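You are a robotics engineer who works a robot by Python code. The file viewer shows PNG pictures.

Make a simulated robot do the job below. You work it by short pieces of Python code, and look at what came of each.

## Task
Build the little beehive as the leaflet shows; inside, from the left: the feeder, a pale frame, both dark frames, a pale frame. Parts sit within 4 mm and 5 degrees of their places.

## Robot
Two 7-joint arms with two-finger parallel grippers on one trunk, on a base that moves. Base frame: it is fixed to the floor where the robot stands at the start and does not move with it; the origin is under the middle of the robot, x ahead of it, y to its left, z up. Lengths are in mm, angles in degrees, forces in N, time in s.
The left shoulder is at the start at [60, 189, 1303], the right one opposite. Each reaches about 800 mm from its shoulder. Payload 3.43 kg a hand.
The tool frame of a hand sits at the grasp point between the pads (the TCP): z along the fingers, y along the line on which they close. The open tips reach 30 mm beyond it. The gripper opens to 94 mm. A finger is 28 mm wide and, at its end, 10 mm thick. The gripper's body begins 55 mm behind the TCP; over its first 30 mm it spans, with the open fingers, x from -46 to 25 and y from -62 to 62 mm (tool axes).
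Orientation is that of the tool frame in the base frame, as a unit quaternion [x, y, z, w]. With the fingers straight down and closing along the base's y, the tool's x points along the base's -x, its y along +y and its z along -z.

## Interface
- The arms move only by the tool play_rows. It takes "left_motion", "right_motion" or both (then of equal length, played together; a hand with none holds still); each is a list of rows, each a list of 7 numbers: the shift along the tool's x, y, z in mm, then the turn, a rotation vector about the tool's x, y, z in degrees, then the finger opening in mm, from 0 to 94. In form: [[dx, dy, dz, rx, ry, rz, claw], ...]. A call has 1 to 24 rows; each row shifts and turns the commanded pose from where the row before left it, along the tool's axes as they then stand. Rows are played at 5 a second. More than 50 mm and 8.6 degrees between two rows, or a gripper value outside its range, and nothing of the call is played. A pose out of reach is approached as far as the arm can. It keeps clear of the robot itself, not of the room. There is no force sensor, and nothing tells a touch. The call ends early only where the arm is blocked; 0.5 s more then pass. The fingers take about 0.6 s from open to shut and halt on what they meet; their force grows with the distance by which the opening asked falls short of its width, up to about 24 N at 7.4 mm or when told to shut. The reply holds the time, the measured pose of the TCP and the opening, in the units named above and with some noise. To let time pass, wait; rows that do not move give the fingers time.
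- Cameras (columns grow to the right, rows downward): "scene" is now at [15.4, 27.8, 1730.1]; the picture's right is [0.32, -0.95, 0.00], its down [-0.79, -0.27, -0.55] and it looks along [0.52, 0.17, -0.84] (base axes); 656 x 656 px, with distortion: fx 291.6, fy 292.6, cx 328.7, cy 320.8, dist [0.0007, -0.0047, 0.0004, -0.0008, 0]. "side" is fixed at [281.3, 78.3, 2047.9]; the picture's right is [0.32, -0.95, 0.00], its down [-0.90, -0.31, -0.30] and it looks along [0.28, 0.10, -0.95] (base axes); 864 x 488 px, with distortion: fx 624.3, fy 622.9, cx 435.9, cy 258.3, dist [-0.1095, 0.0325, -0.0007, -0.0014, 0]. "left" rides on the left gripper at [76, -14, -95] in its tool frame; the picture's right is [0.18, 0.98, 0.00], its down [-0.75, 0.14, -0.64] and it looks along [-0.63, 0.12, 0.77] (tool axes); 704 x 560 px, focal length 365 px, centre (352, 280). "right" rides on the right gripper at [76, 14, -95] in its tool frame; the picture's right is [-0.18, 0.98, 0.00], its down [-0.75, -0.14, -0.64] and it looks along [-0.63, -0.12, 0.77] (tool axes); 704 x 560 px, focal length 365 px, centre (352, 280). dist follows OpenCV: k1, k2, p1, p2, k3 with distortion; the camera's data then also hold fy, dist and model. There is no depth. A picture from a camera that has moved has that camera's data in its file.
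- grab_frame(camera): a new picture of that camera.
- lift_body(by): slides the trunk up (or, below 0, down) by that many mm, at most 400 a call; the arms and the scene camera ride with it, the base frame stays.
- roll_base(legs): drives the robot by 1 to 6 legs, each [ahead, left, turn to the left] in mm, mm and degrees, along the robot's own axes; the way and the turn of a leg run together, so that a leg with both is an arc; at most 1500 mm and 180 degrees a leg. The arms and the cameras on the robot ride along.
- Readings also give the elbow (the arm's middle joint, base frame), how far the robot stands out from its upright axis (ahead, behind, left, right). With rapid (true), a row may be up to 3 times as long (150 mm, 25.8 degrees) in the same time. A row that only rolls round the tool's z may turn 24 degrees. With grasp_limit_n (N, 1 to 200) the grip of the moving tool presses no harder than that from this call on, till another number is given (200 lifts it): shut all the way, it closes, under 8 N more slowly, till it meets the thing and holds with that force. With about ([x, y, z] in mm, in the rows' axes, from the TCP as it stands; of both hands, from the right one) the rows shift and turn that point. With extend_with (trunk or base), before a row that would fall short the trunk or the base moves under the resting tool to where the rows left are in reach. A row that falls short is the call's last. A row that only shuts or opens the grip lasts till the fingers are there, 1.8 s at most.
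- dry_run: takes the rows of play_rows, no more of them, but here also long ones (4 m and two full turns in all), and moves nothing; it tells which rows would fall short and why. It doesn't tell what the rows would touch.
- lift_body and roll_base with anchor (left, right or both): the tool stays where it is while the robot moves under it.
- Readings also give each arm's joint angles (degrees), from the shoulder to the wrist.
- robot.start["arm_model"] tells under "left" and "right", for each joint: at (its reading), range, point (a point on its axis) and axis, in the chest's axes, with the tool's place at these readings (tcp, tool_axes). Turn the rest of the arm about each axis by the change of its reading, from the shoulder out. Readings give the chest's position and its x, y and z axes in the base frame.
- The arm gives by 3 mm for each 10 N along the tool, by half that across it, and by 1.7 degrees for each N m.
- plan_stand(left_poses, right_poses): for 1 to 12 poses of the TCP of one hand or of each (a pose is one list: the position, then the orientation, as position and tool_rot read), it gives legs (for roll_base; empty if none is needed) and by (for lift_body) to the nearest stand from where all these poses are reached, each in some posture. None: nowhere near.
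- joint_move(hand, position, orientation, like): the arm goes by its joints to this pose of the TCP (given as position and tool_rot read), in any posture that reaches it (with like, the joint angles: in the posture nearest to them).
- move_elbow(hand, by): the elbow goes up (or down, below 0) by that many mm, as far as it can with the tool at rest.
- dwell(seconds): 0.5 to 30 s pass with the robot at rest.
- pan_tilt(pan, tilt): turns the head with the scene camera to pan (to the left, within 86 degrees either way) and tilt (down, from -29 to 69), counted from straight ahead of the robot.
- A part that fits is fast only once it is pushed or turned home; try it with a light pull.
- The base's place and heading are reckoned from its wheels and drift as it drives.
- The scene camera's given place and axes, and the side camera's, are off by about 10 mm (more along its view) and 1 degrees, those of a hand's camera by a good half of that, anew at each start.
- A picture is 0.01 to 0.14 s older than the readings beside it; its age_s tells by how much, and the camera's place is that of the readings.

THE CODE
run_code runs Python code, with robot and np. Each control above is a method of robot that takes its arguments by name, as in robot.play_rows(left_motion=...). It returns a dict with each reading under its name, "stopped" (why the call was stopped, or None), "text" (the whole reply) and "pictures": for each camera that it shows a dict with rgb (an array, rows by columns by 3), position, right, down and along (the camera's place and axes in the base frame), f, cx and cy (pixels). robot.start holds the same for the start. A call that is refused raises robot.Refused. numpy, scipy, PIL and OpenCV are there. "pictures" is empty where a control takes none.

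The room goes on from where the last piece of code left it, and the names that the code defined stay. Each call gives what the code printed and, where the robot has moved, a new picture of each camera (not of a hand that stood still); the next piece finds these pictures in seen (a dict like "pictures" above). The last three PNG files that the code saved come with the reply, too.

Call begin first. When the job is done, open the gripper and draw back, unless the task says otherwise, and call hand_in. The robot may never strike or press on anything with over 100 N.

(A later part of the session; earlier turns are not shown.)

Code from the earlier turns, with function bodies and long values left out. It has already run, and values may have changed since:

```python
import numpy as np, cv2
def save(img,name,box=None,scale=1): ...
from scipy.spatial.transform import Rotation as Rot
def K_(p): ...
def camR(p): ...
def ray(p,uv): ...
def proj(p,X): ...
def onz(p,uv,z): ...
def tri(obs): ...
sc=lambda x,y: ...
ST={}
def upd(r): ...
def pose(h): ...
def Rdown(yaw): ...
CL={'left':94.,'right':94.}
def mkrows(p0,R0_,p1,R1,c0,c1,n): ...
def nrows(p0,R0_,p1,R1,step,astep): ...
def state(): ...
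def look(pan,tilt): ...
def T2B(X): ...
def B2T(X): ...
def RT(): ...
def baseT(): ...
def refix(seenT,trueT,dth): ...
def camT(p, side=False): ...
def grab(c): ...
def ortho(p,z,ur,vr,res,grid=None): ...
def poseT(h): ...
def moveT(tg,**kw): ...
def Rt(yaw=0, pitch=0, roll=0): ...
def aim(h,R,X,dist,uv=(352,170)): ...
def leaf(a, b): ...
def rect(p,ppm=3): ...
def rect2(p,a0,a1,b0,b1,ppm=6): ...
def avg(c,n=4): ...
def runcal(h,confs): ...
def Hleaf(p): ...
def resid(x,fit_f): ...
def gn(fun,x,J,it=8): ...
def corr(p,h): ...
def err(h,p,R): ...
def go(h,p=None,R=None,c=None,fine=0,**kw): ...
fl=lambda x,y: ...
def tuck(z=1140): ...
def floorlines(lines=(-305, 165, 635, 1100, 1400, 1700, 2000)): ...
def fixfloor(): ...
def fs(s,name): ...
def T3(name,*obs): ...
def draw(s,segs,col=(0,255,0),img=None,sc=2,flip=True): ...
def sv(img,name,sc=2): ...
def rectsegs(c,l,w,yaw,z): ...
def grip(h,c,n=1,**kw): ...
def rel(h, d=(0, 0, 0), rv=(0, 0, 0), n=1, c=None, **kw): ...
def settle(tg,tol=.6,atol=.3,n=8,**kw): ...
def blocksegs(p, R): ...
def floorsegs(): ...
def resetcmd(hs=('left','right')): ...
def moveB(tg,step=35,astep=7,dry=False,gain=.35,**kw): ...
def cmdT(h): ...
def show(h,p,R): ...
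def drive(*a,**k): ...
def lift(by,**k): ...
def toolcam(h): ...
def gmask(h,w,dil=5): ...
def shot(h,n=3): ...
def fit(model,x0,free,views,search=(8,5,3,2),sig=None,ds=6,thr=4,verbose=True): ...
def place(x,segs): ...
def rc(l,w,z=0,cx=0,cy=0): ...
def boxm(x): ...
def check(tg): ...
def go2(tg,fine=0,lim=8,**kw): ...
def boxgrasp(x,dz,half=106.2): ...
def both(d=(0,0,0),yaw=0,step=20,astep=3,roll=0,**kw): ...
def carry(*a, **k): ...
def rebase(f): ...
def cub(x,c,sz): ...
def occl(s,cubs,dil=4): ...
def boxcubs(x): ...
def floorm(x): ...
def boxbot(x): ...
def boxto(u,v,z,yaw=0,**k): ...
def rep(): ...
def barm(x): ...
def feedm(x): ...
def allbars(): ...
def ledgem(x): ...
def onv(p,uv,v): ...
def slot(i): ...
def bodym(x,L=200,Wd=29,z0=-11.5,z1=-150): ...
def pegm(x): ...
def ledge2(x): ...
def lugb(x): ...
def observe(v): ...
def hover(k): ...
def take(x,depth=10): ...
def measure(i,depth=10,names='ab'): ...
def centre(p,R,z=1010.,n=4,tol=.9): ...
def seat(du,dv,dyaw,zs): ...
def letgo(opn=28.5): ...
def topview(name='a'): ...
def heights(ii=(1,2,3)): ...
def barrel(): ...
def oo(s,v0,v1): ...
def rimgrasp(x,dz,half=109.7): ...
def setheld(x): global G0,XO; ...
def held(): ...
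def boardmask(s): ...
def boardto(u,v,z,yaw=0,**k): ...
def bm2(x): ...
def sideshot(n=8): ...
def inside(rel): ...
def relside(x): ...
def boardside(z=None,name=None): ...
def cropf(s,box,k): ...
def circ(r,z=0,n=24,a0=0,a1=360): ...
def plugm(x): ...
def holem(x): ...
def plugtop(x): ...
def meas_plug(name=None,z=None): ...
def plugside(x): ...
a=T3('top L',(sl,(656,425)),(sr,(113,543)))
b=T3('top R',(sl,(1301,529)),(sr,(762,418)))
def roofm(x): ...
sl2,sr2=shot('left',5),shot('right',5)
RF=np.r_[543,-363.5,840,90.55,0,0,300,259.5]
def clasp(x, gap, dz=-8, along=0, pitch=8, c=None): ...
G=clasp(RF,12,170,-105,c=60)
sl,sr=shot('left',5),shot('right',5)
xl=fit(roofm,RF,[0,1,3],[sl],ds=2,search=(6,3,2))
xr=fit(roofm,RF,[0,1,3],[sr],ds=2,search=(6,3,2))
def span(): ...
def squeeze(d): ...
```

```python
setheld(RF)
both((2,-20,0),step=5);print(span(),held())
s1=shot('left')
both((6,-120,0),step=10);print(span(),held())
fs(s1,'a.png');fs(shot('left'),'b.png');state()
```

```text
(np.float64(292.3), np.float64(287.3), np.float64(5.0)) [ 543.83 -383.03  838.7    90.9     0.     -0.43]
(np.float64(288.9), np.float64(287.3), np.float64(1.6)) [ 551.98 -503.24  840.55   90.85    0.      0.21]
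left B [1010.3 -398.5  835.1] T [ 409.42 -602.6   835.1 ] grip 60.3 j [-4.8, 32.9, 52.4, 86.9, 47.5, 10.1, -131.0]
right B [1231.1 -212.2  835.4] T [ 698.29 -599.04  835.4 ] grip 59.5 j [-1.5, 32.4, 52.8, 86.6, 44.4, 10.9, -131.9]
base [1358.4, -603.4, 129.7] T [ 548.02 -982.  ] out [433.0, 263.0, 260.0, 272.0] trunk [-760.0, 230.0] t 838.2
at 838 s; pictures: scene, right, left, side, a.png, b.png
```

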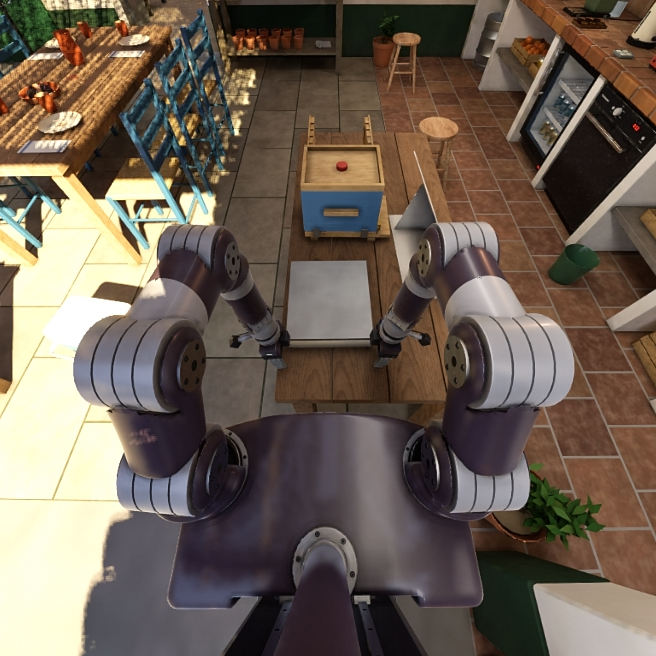

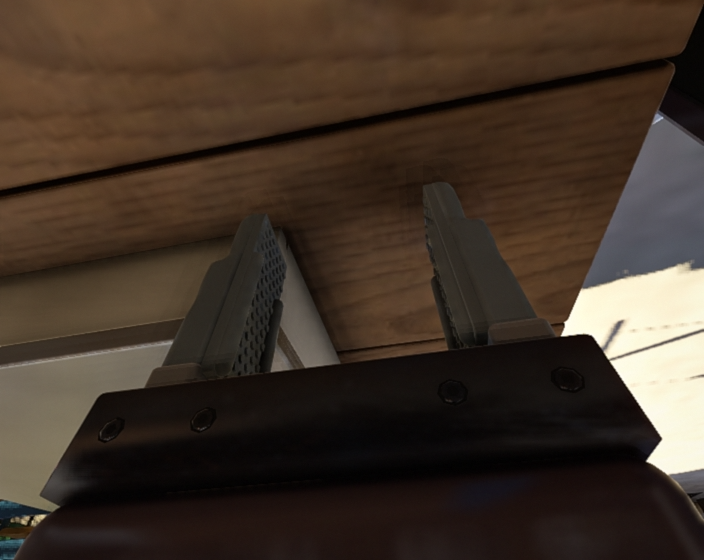

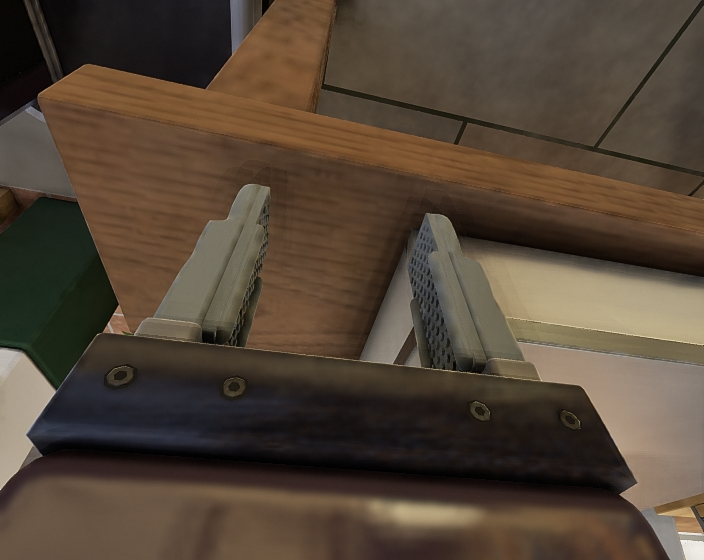

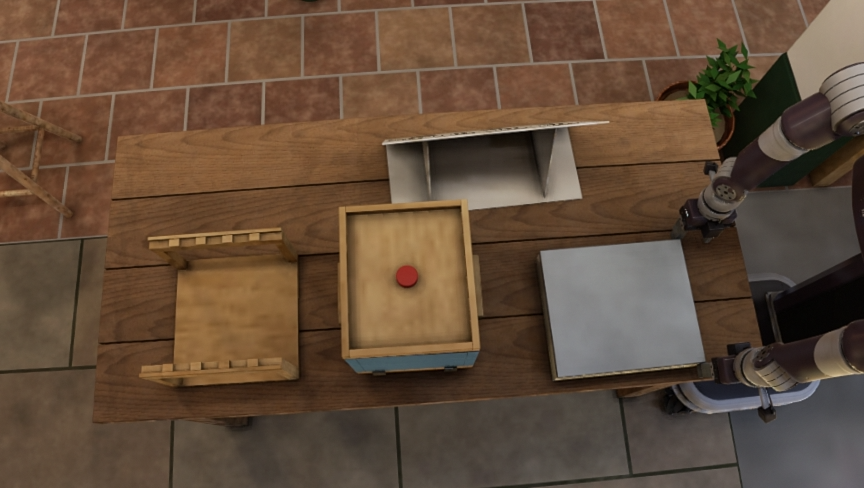

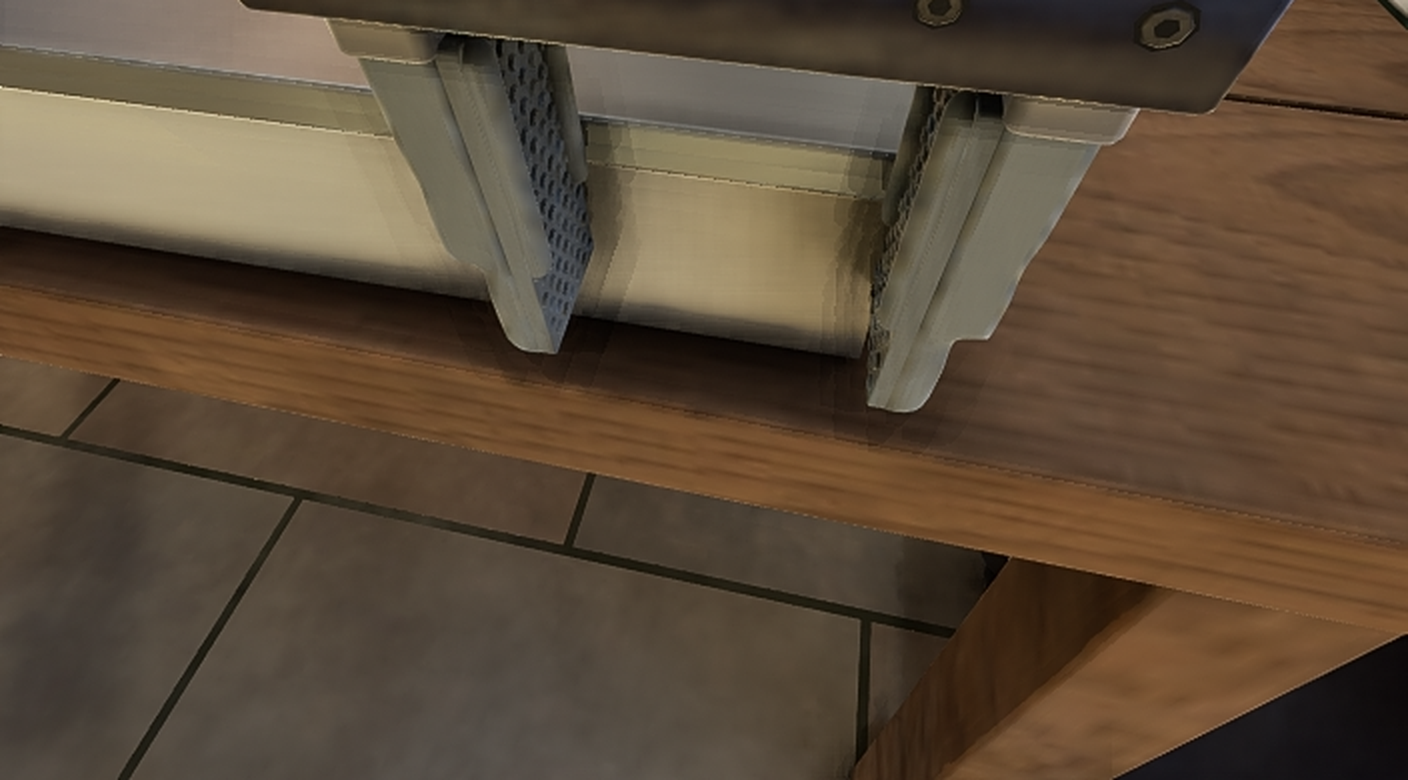

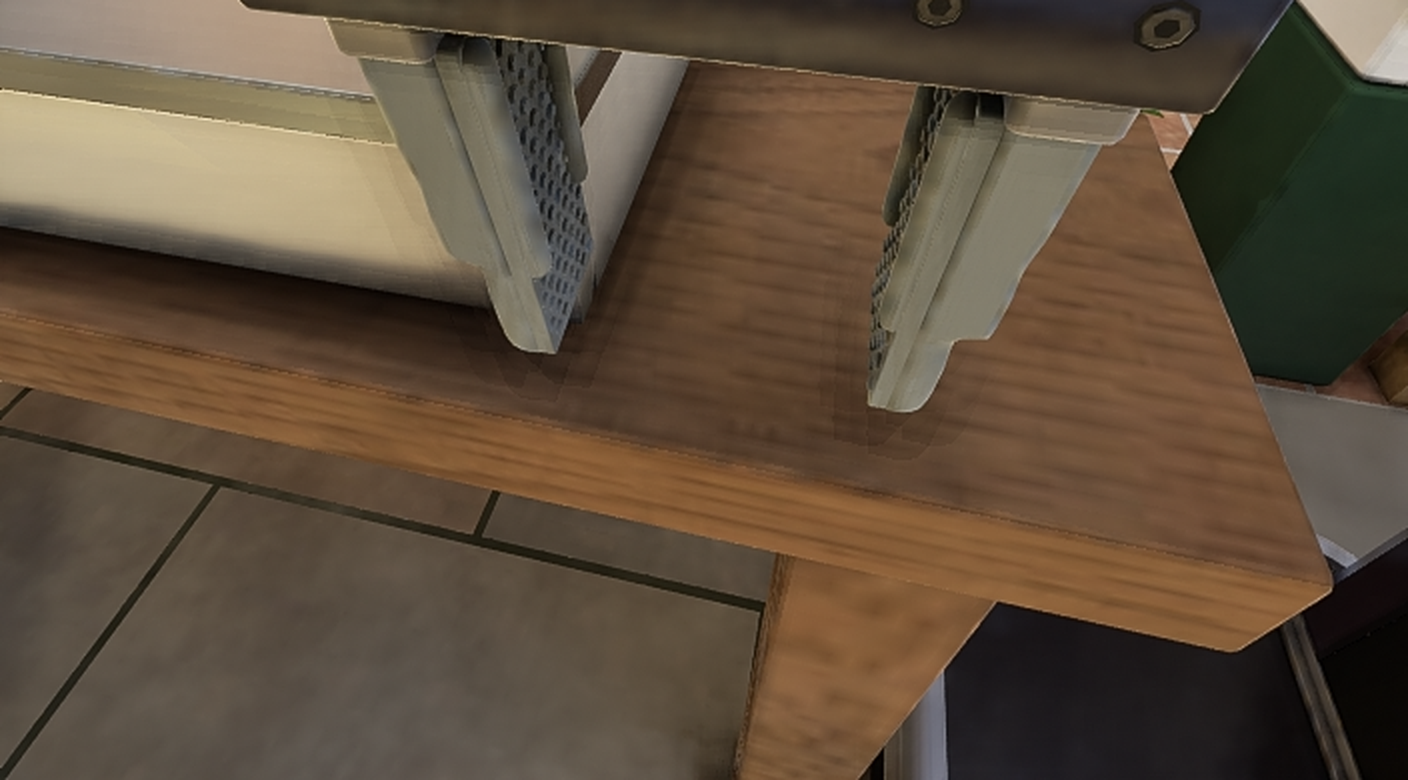

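```python
squeeze(-14)
both((0,60,130),step=25)
C={h:cmdT(h) for h in('left','right')}
go2({'left':([420,-560,1000],Rt(45,4),94),'right':([680,-560,1000],Rt(135,4),94)})
go2({'left':([440,-590,1010],Rt(90),94),'right':([660,-590,1010],Rt(90),94)})
sl,sr=shot('left',5),shot('right',5)
a=onz(sl,fl(656,425),840)
x0=RF.copy();x0[:2]=[549,-415]
RF=fit(roofm,x0,[0,1,3],[sl,sr],ds=2,search=(12,6,3,2))
sv(draw(sl,roofm(RF)),'a.png');sv(draw(sr,roofm(RF)),'b.png');state()
```

```text
fit [ 550.83 -416.73  840.     90.71    0.      0.    300.    259.5 ] n 578 inl 422 med 0.5
left B [1027.4 -367.8 1010.3] T [ 442.13 -589.76 1010.3 ] grip 94.4 j [-14.8, 20.1, 20.2, 111.7, -0.2, 28.0, 14.7]
right B [1195.3 -230.3 1010.6] T [ 659.14 -590.27 1010.6 ] grip 93.7 j [-12.4, 16.7, 25.0, 109.7, 0.7, 28.7, 12.1]
base [1358.4, -603.4, 129.7] T [ 548.02 -982.  ] out [441.0, 263.0, 269.0, 267.0] trunk [-760.0, 230.0] t 845.6
at 846 s; pictures: scene, right, left, side, a.png, b.png
```

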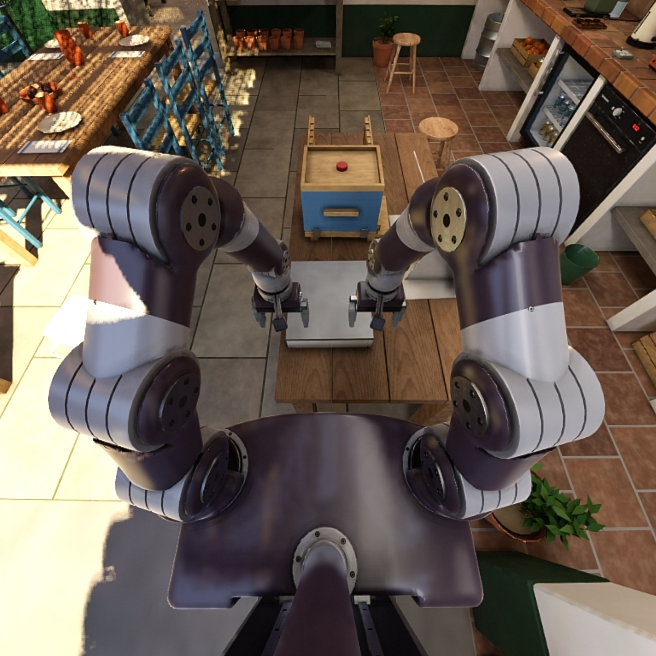

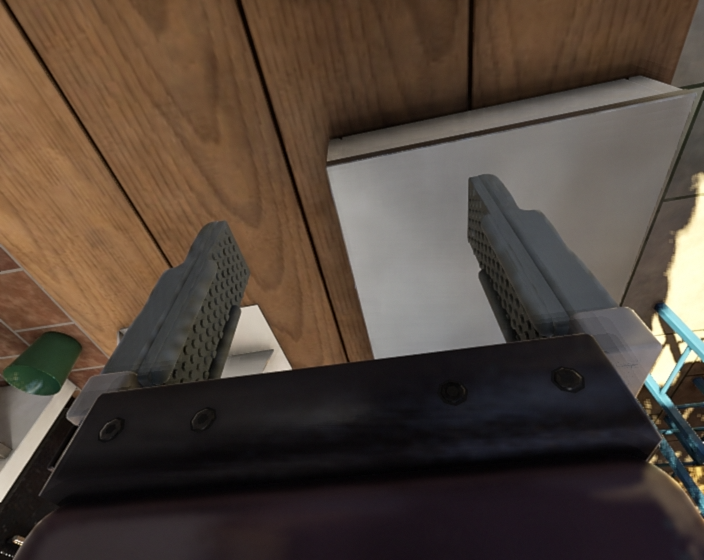

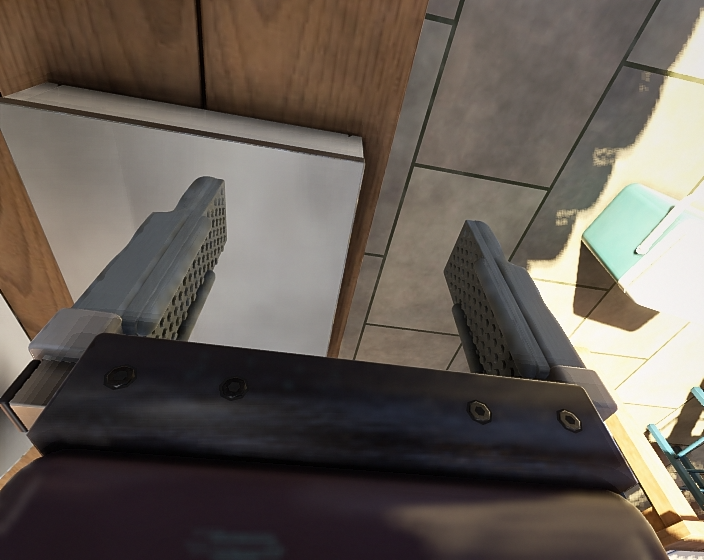

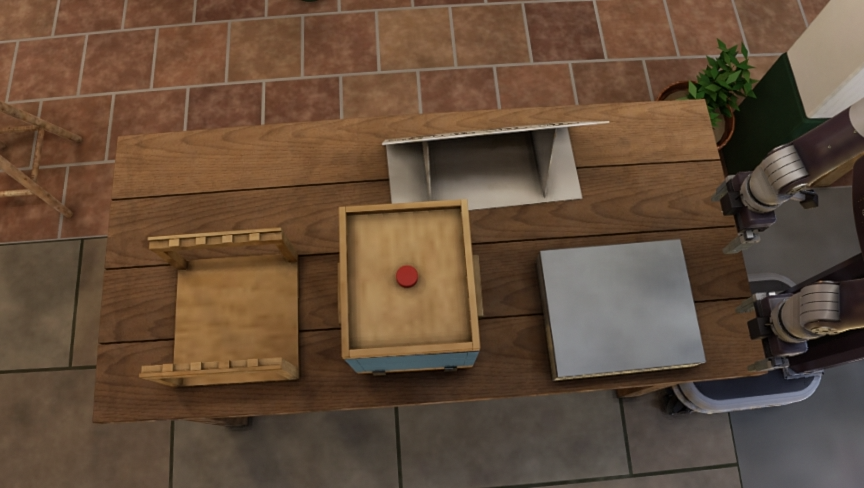

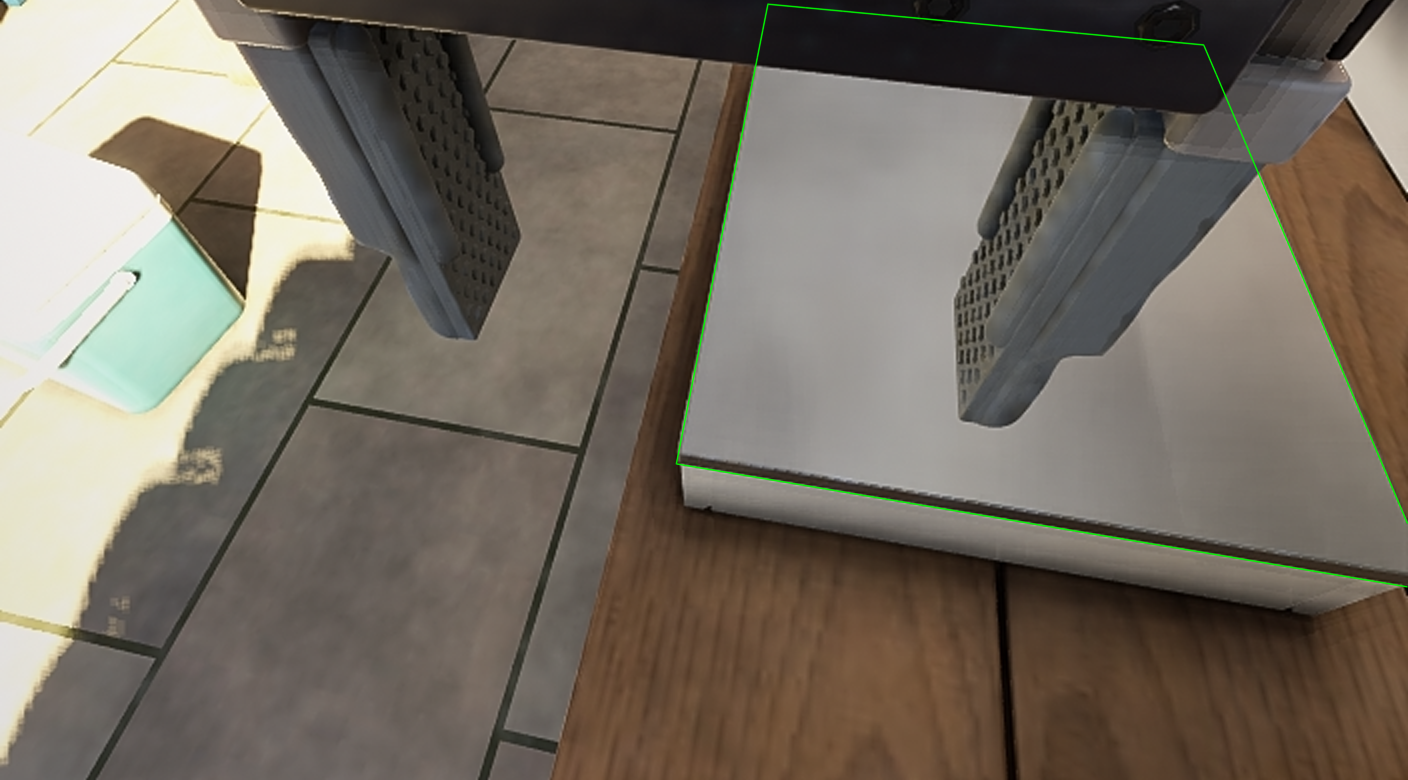

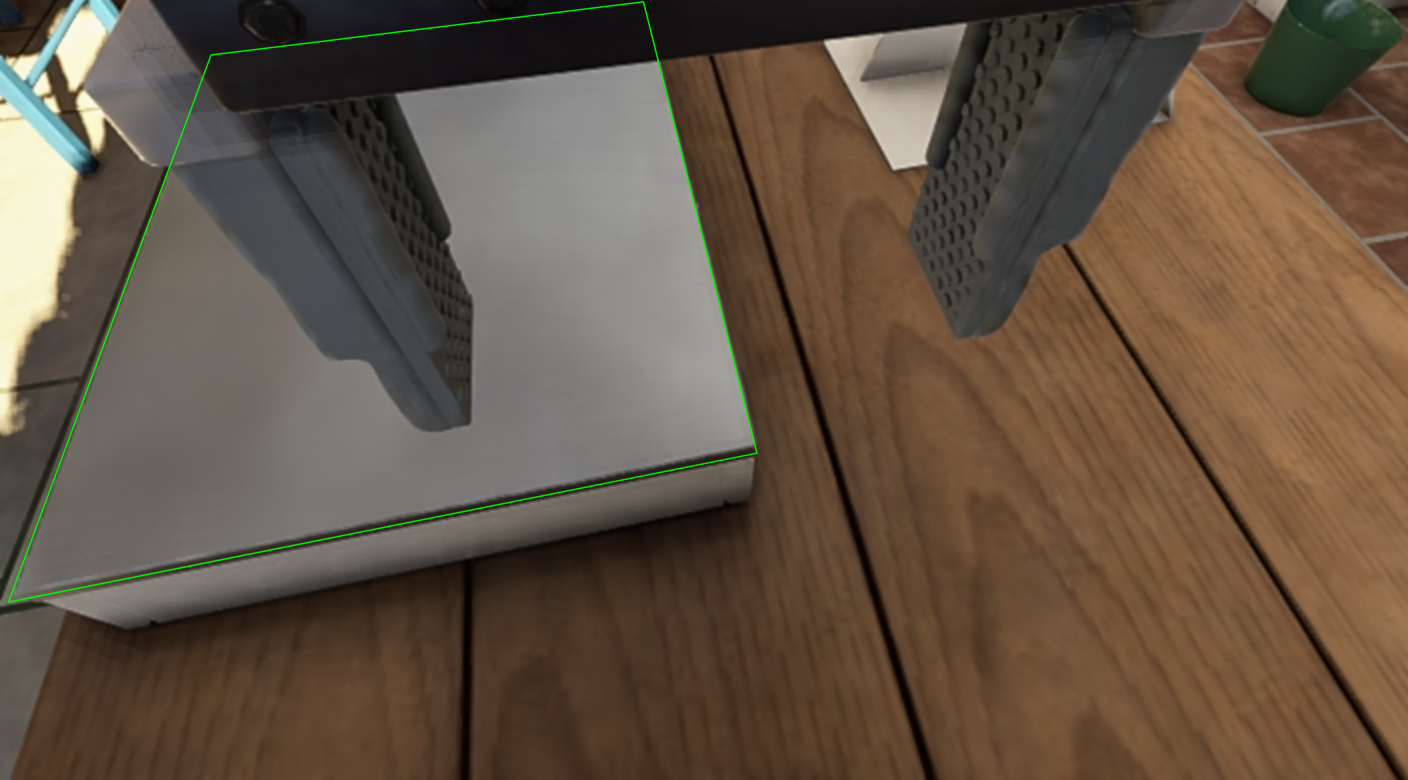

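```python
RF[1]=-413.3
def padclasp(x,gap,depth=26,along=0,tilt=22,w=88):
    Rz=Rot.from_euler('z',x[3],degrees=True);out={}
    for h,sg in(('left',1),('right',-1)):
        R=Rz*Rot.from_euler('x',-sg*tilt,degrees=True)*Rt(0)
        tip=x[:3]+Rz.apply([along,sg*(x[7]/2+gap),-depth])
        out[h]=(tip-R.apply([0,sg*w/2,31]),R,w)
    return out
G=padclasp(RF,10,-90,-75);print({h:G[h][0] for h in G})
go2(G)
go2(padclasp(RF,10,-15,-75),fine=1,step=20)
sl,sr=shot('left',5),shot('right',5)
xl=fit(roofm,RF,[1,3],[sl],ds=2,search=(6,3,2))
xl=fit(roofm,RF,[0,3],[sl],ds=2,search=(6,3,2));xr=fit(roofm,RF,[0,3],[sr],ds=2,search=(6,3,2))
sv(draw(sl,roofm(xl)),'a.png');sv(draw(sr,roofm(xr)),'b.png');state()
print(check(padclasp(RF,10,24,-75)))
```

```text
{'left': array([ 441.2 , -489.67,  975.23]), 'right': array([ 662.32, -486.92,  975.23])}
fit [ 550.83 -416.57  840.     89.52    0.      0.    300.    259.5 ] n 161 inl 99 med 0.65
fit [ 548.14 -413.3   840.     90.75    0.      0.    300.    259.5 ] n 105 inl 88 med 0.08
fit [ 550.56 -413.3   840.     91.67    0.      0.    300.    259.5 ] n 148 inl 92 med 0.88
left B [ 962.1 -291.   899.8] T [ 440.5  -488.96  899.8 ] grip 88.1 j [-1.2, 47.0, 23.9, 82.3, 42.7, 33.8, -36.2]
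right B [1131.8 -149.3  901. ] T [ 661.58 -487.37  901.  ] grip 87.9 j [0.8, 45.2, 27.8, 79.4, 40.8, 34.9, -36.5]
base [1358.4, -603.4, 129.7] T [ 548.02 -982.  ] out [548.0, 263.0, 257.0, 261.0] trunk [-760.0, 230.0] t 850.0
(True, 'every row is in reach')
at 850 s; pictures: scene, right, left, side, a.png, b.png
```

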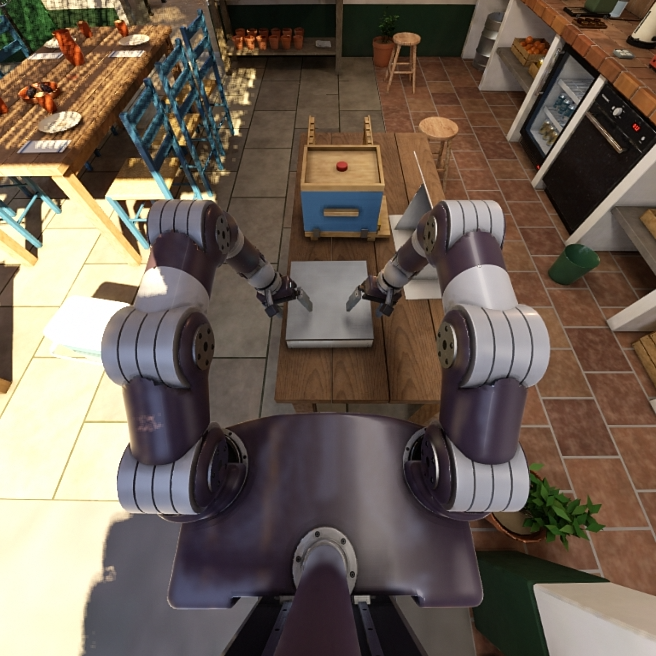

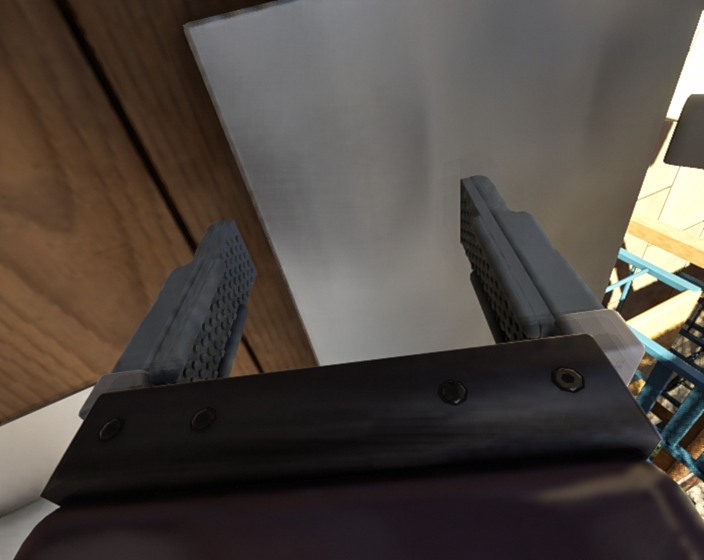

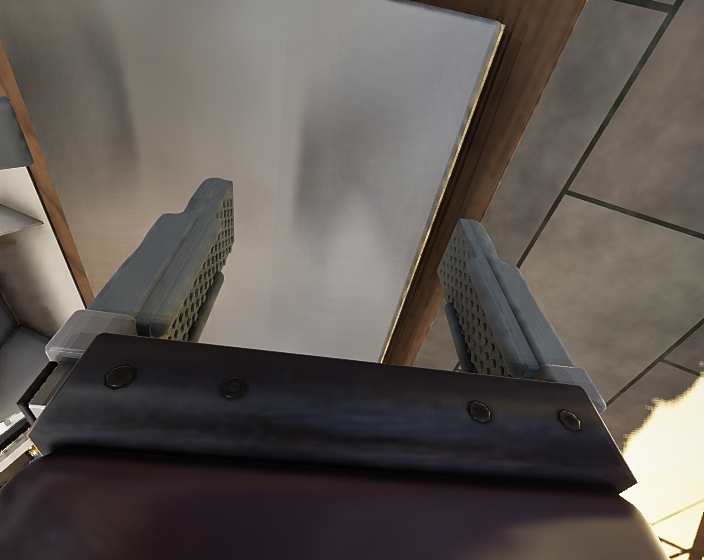

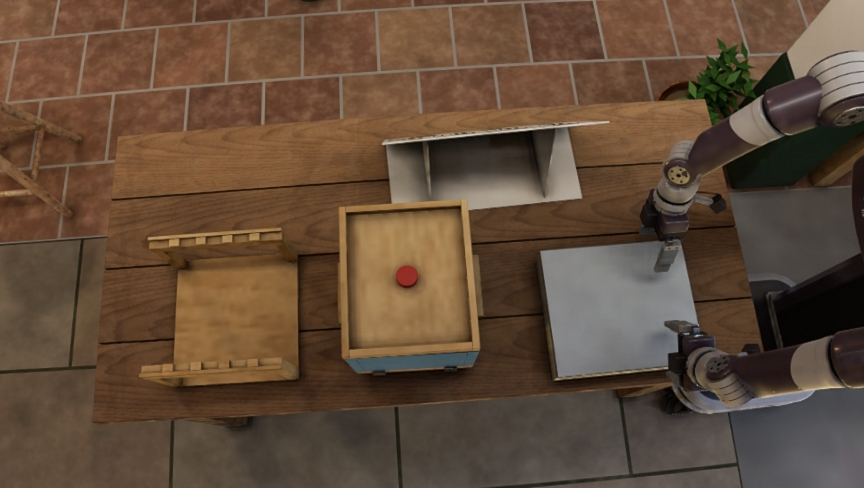

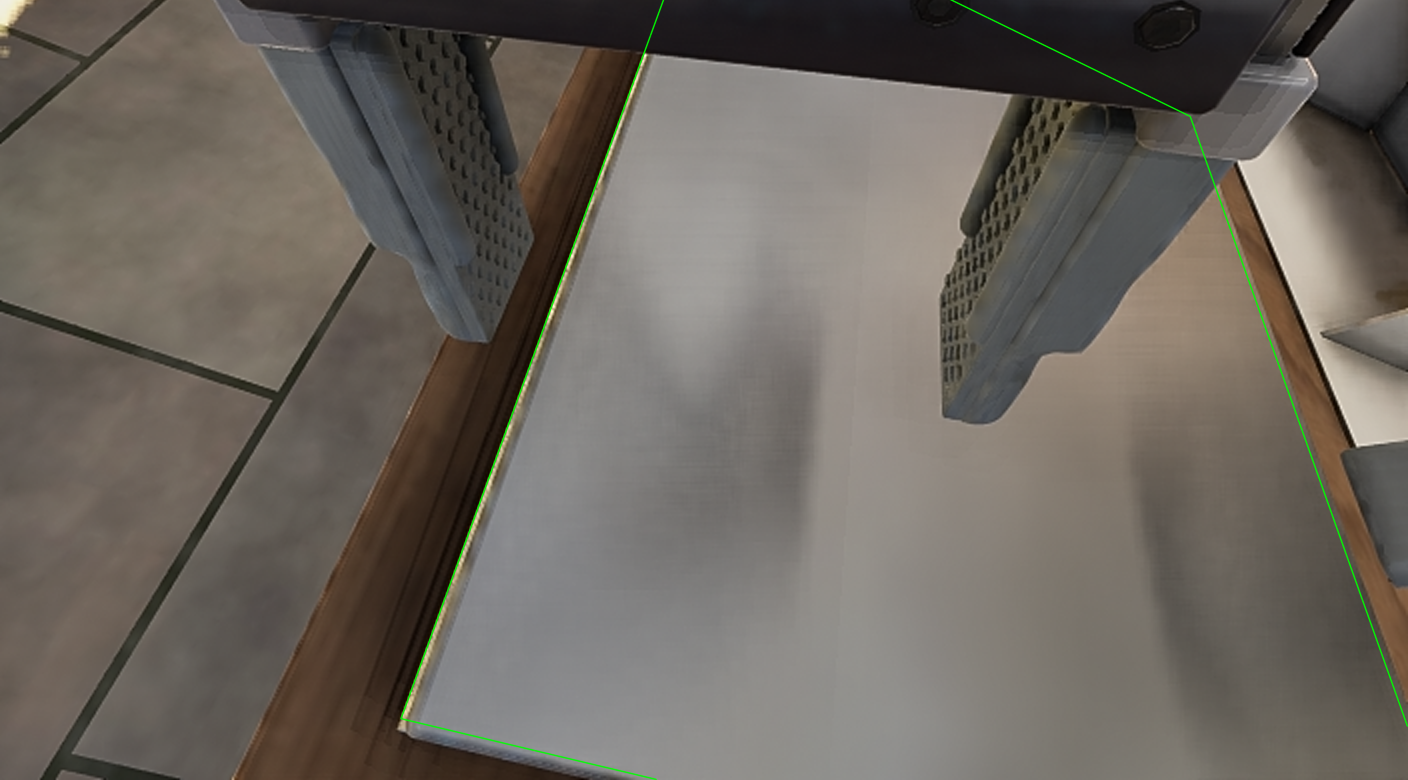

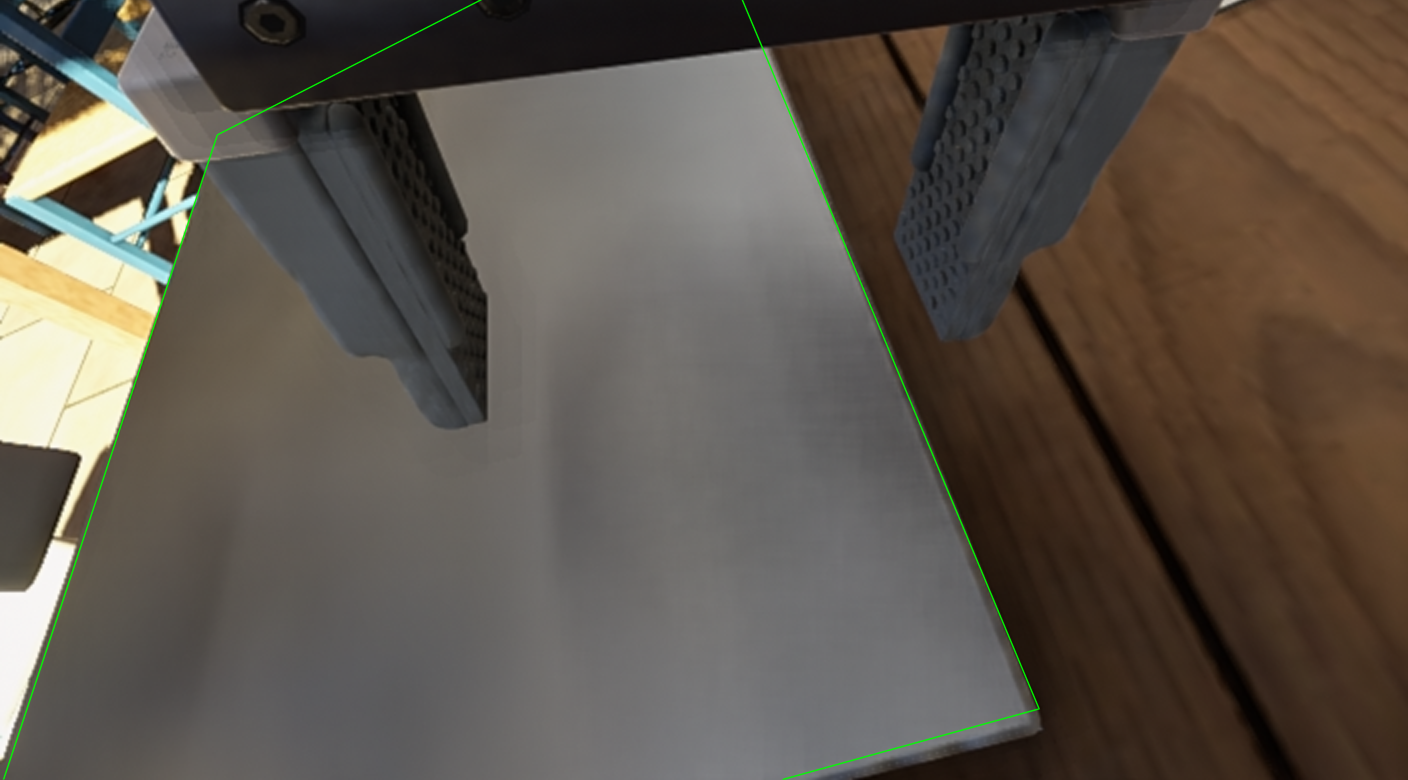

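```python
RF[1]=-415;RF[0]=550.5
go2(padclasp(RF,7,22,-75),fine=1,step=10)
print(span())
for i in range(10):
    sp=squeeze(2.5 if i<2 else 2);print(i,[float(a) for a in sp],ST['left_grip_width'],ST['right_grip_width'])
    if sp[2]>7: break
fs(shot('left'),'a.png');state()
for h in('left','right'): show(h,*cmdT(h))
```

```text
(np.float64(214.7), np.float64(215.0), np.float64(-0.3))
0 [211.4, 210.0, 1.4] 88.1 87.9
1 [205.6, 205.0, 0.6] 88.1 87.9
2 [203.2, 201.0, 2.2] 88.1 87.9
3 [199.6, 197.0, 2.6] 88.1 88.1
4 [197.7, 193.0, 4.7] 88.9 89.4
5 [195.5, 189.0, 6.5] 89.8 90.5
6 [192.4, 185.0, 7.4] 91.1 91.2
left B [ 975.2 -283.2  863.7] T [ 455.57 -491.26  863.7 ] grip 91.1 j [-3.5, 51.9, 25.3, 79.0, 45.0, 30.2, -36.7]
right B [1121.4 -158.2  863.6] T [ 647.89 -487.63  863.6 ] grip 91.2 j [-1.7, 50.1, 28.9, 76.2, 42.4, 31.3, -36.2]
base [1358.4, -603.4, 129.7] T [ 548.02 -982.  ] out [546.0, 263.0, 258.0, 261.0] trunk [-760.0, 230.0] t 856.3
left off [-3.11 -0.47  0.31] deg [-0.12  0.92  0.04] grip 91.1
right off [ 4.23  1.13 -0.07] deg [-0.01 -1.55 -0.14] grip 91.2
at 856 s; pictures: scene, right, left, side, a.png
```

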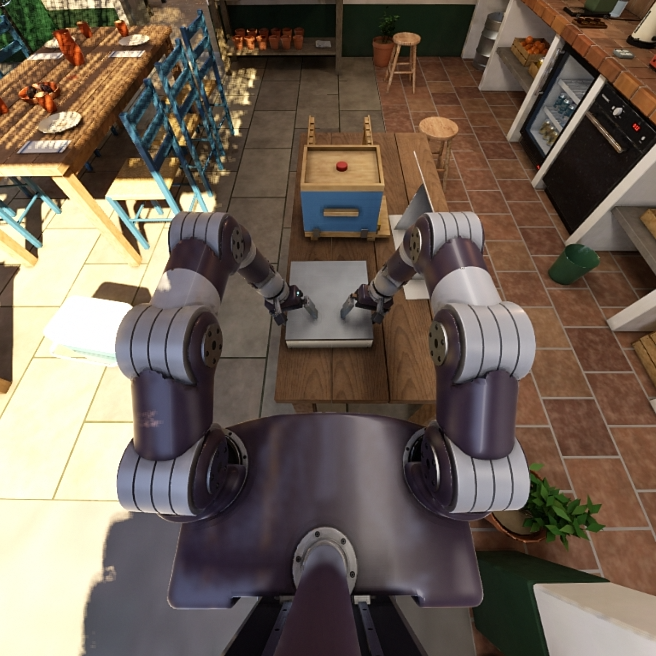

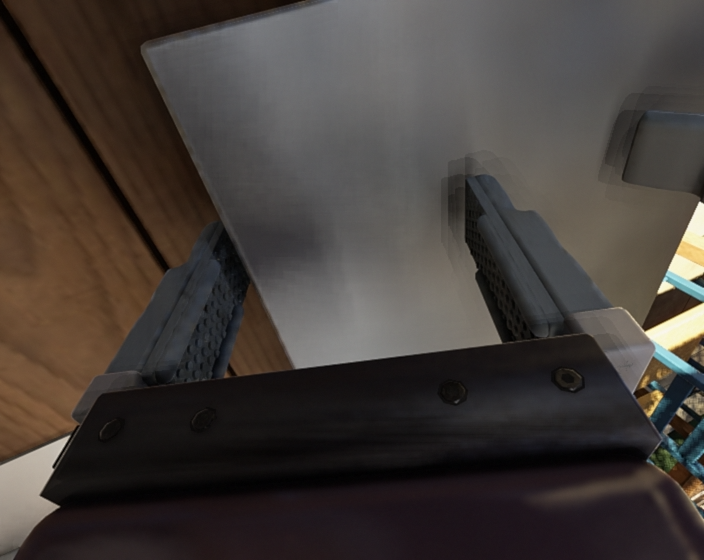

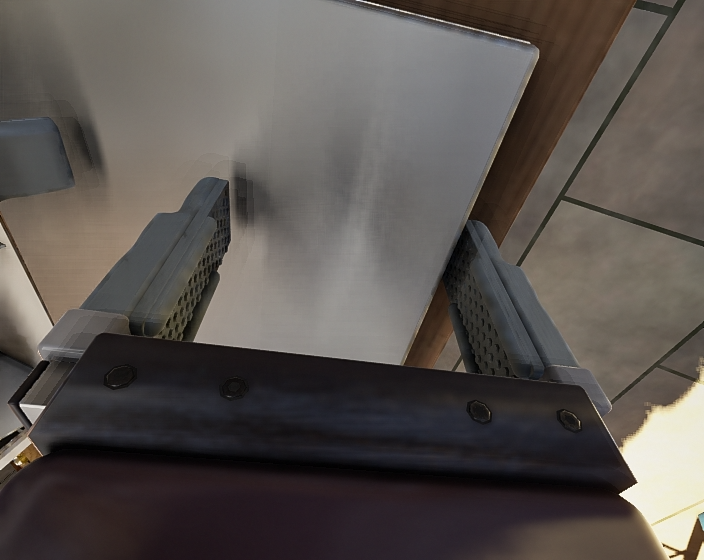

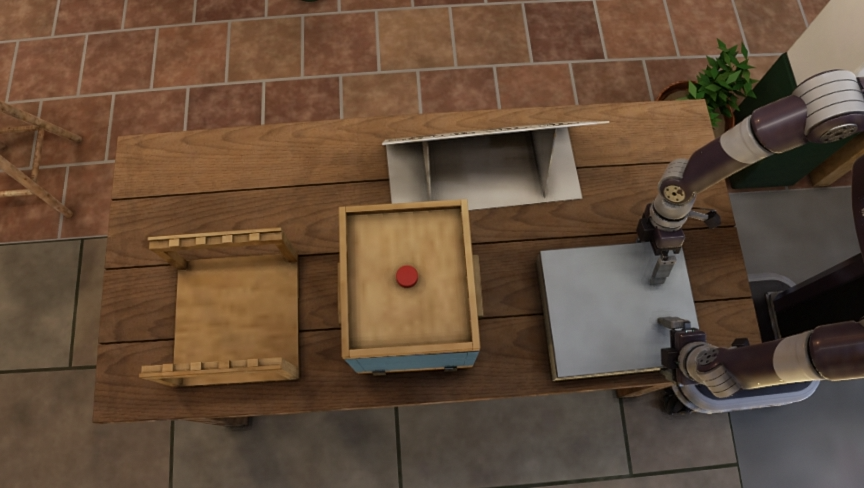

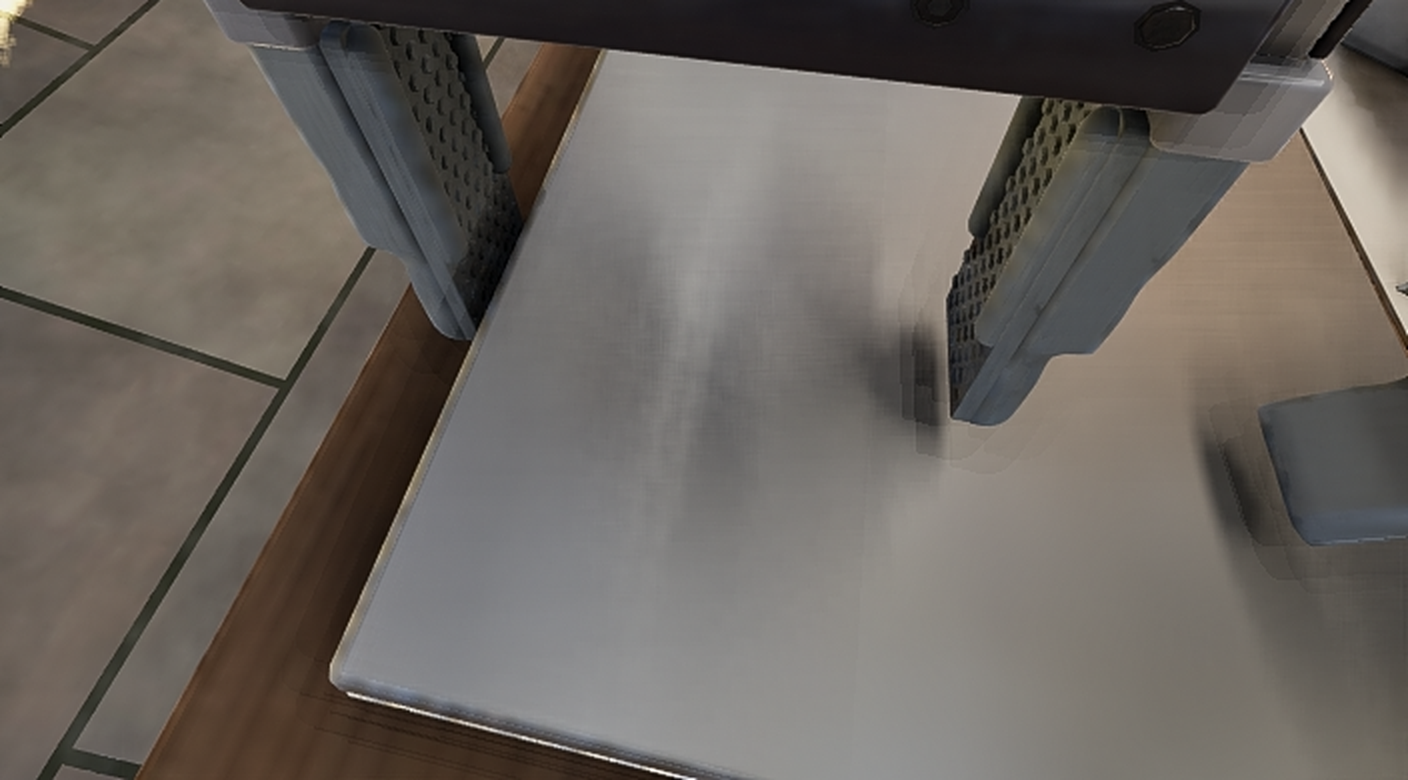

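```python
def force(): return [round((ST[h+'_grip_width']-CL[h])/7.4*48) for h in('left','right')]
setheld(RF);sa=shot('left')
both((2,-25,0),step=5);print(span(),force(),held())
sb=shot('left')
both((5,-75,0),step=8);print(span(),force(),held())
sc=shot('left');fs(sb,'a.png');fs(sc,'b.png');state()
```

```text
(np.float64(194.2), np.float64(185.0), np.float64(9.2)) [23, 19] [ 552.23 -439.4   840.65   90.17    0.     -0.38]
(np.float64(193.9), np.float64(185.0), np.float64(8.9)) [21, 18] [ 558.31 -515.2   840.65   90.66    0.     -0.44]
left B [1044.2 -356.1  863.6] T [ 462.53 -591.4   863.6 ] grip 91.3 j [-6.1, 32.3, 48.2, 89.4, 70.6, 21.7, -62.2]
right B [1191.7 -230.2  865. ] T [ 656.43 -587.9   865.  ] grip 90.8 j [-0.8, 31.0, 50.1, 87.9, 64.1, 23.1, -61.7]
base [1358.4, -603.4, 129.7] T [ 548.02 -982.  ] out [442.0, 263.0, 261.0, 261.0] trunk [-760.0, 230.0] t 860.4
at 860 s; pictures: scene, right, left, side, a.png, b.png
```

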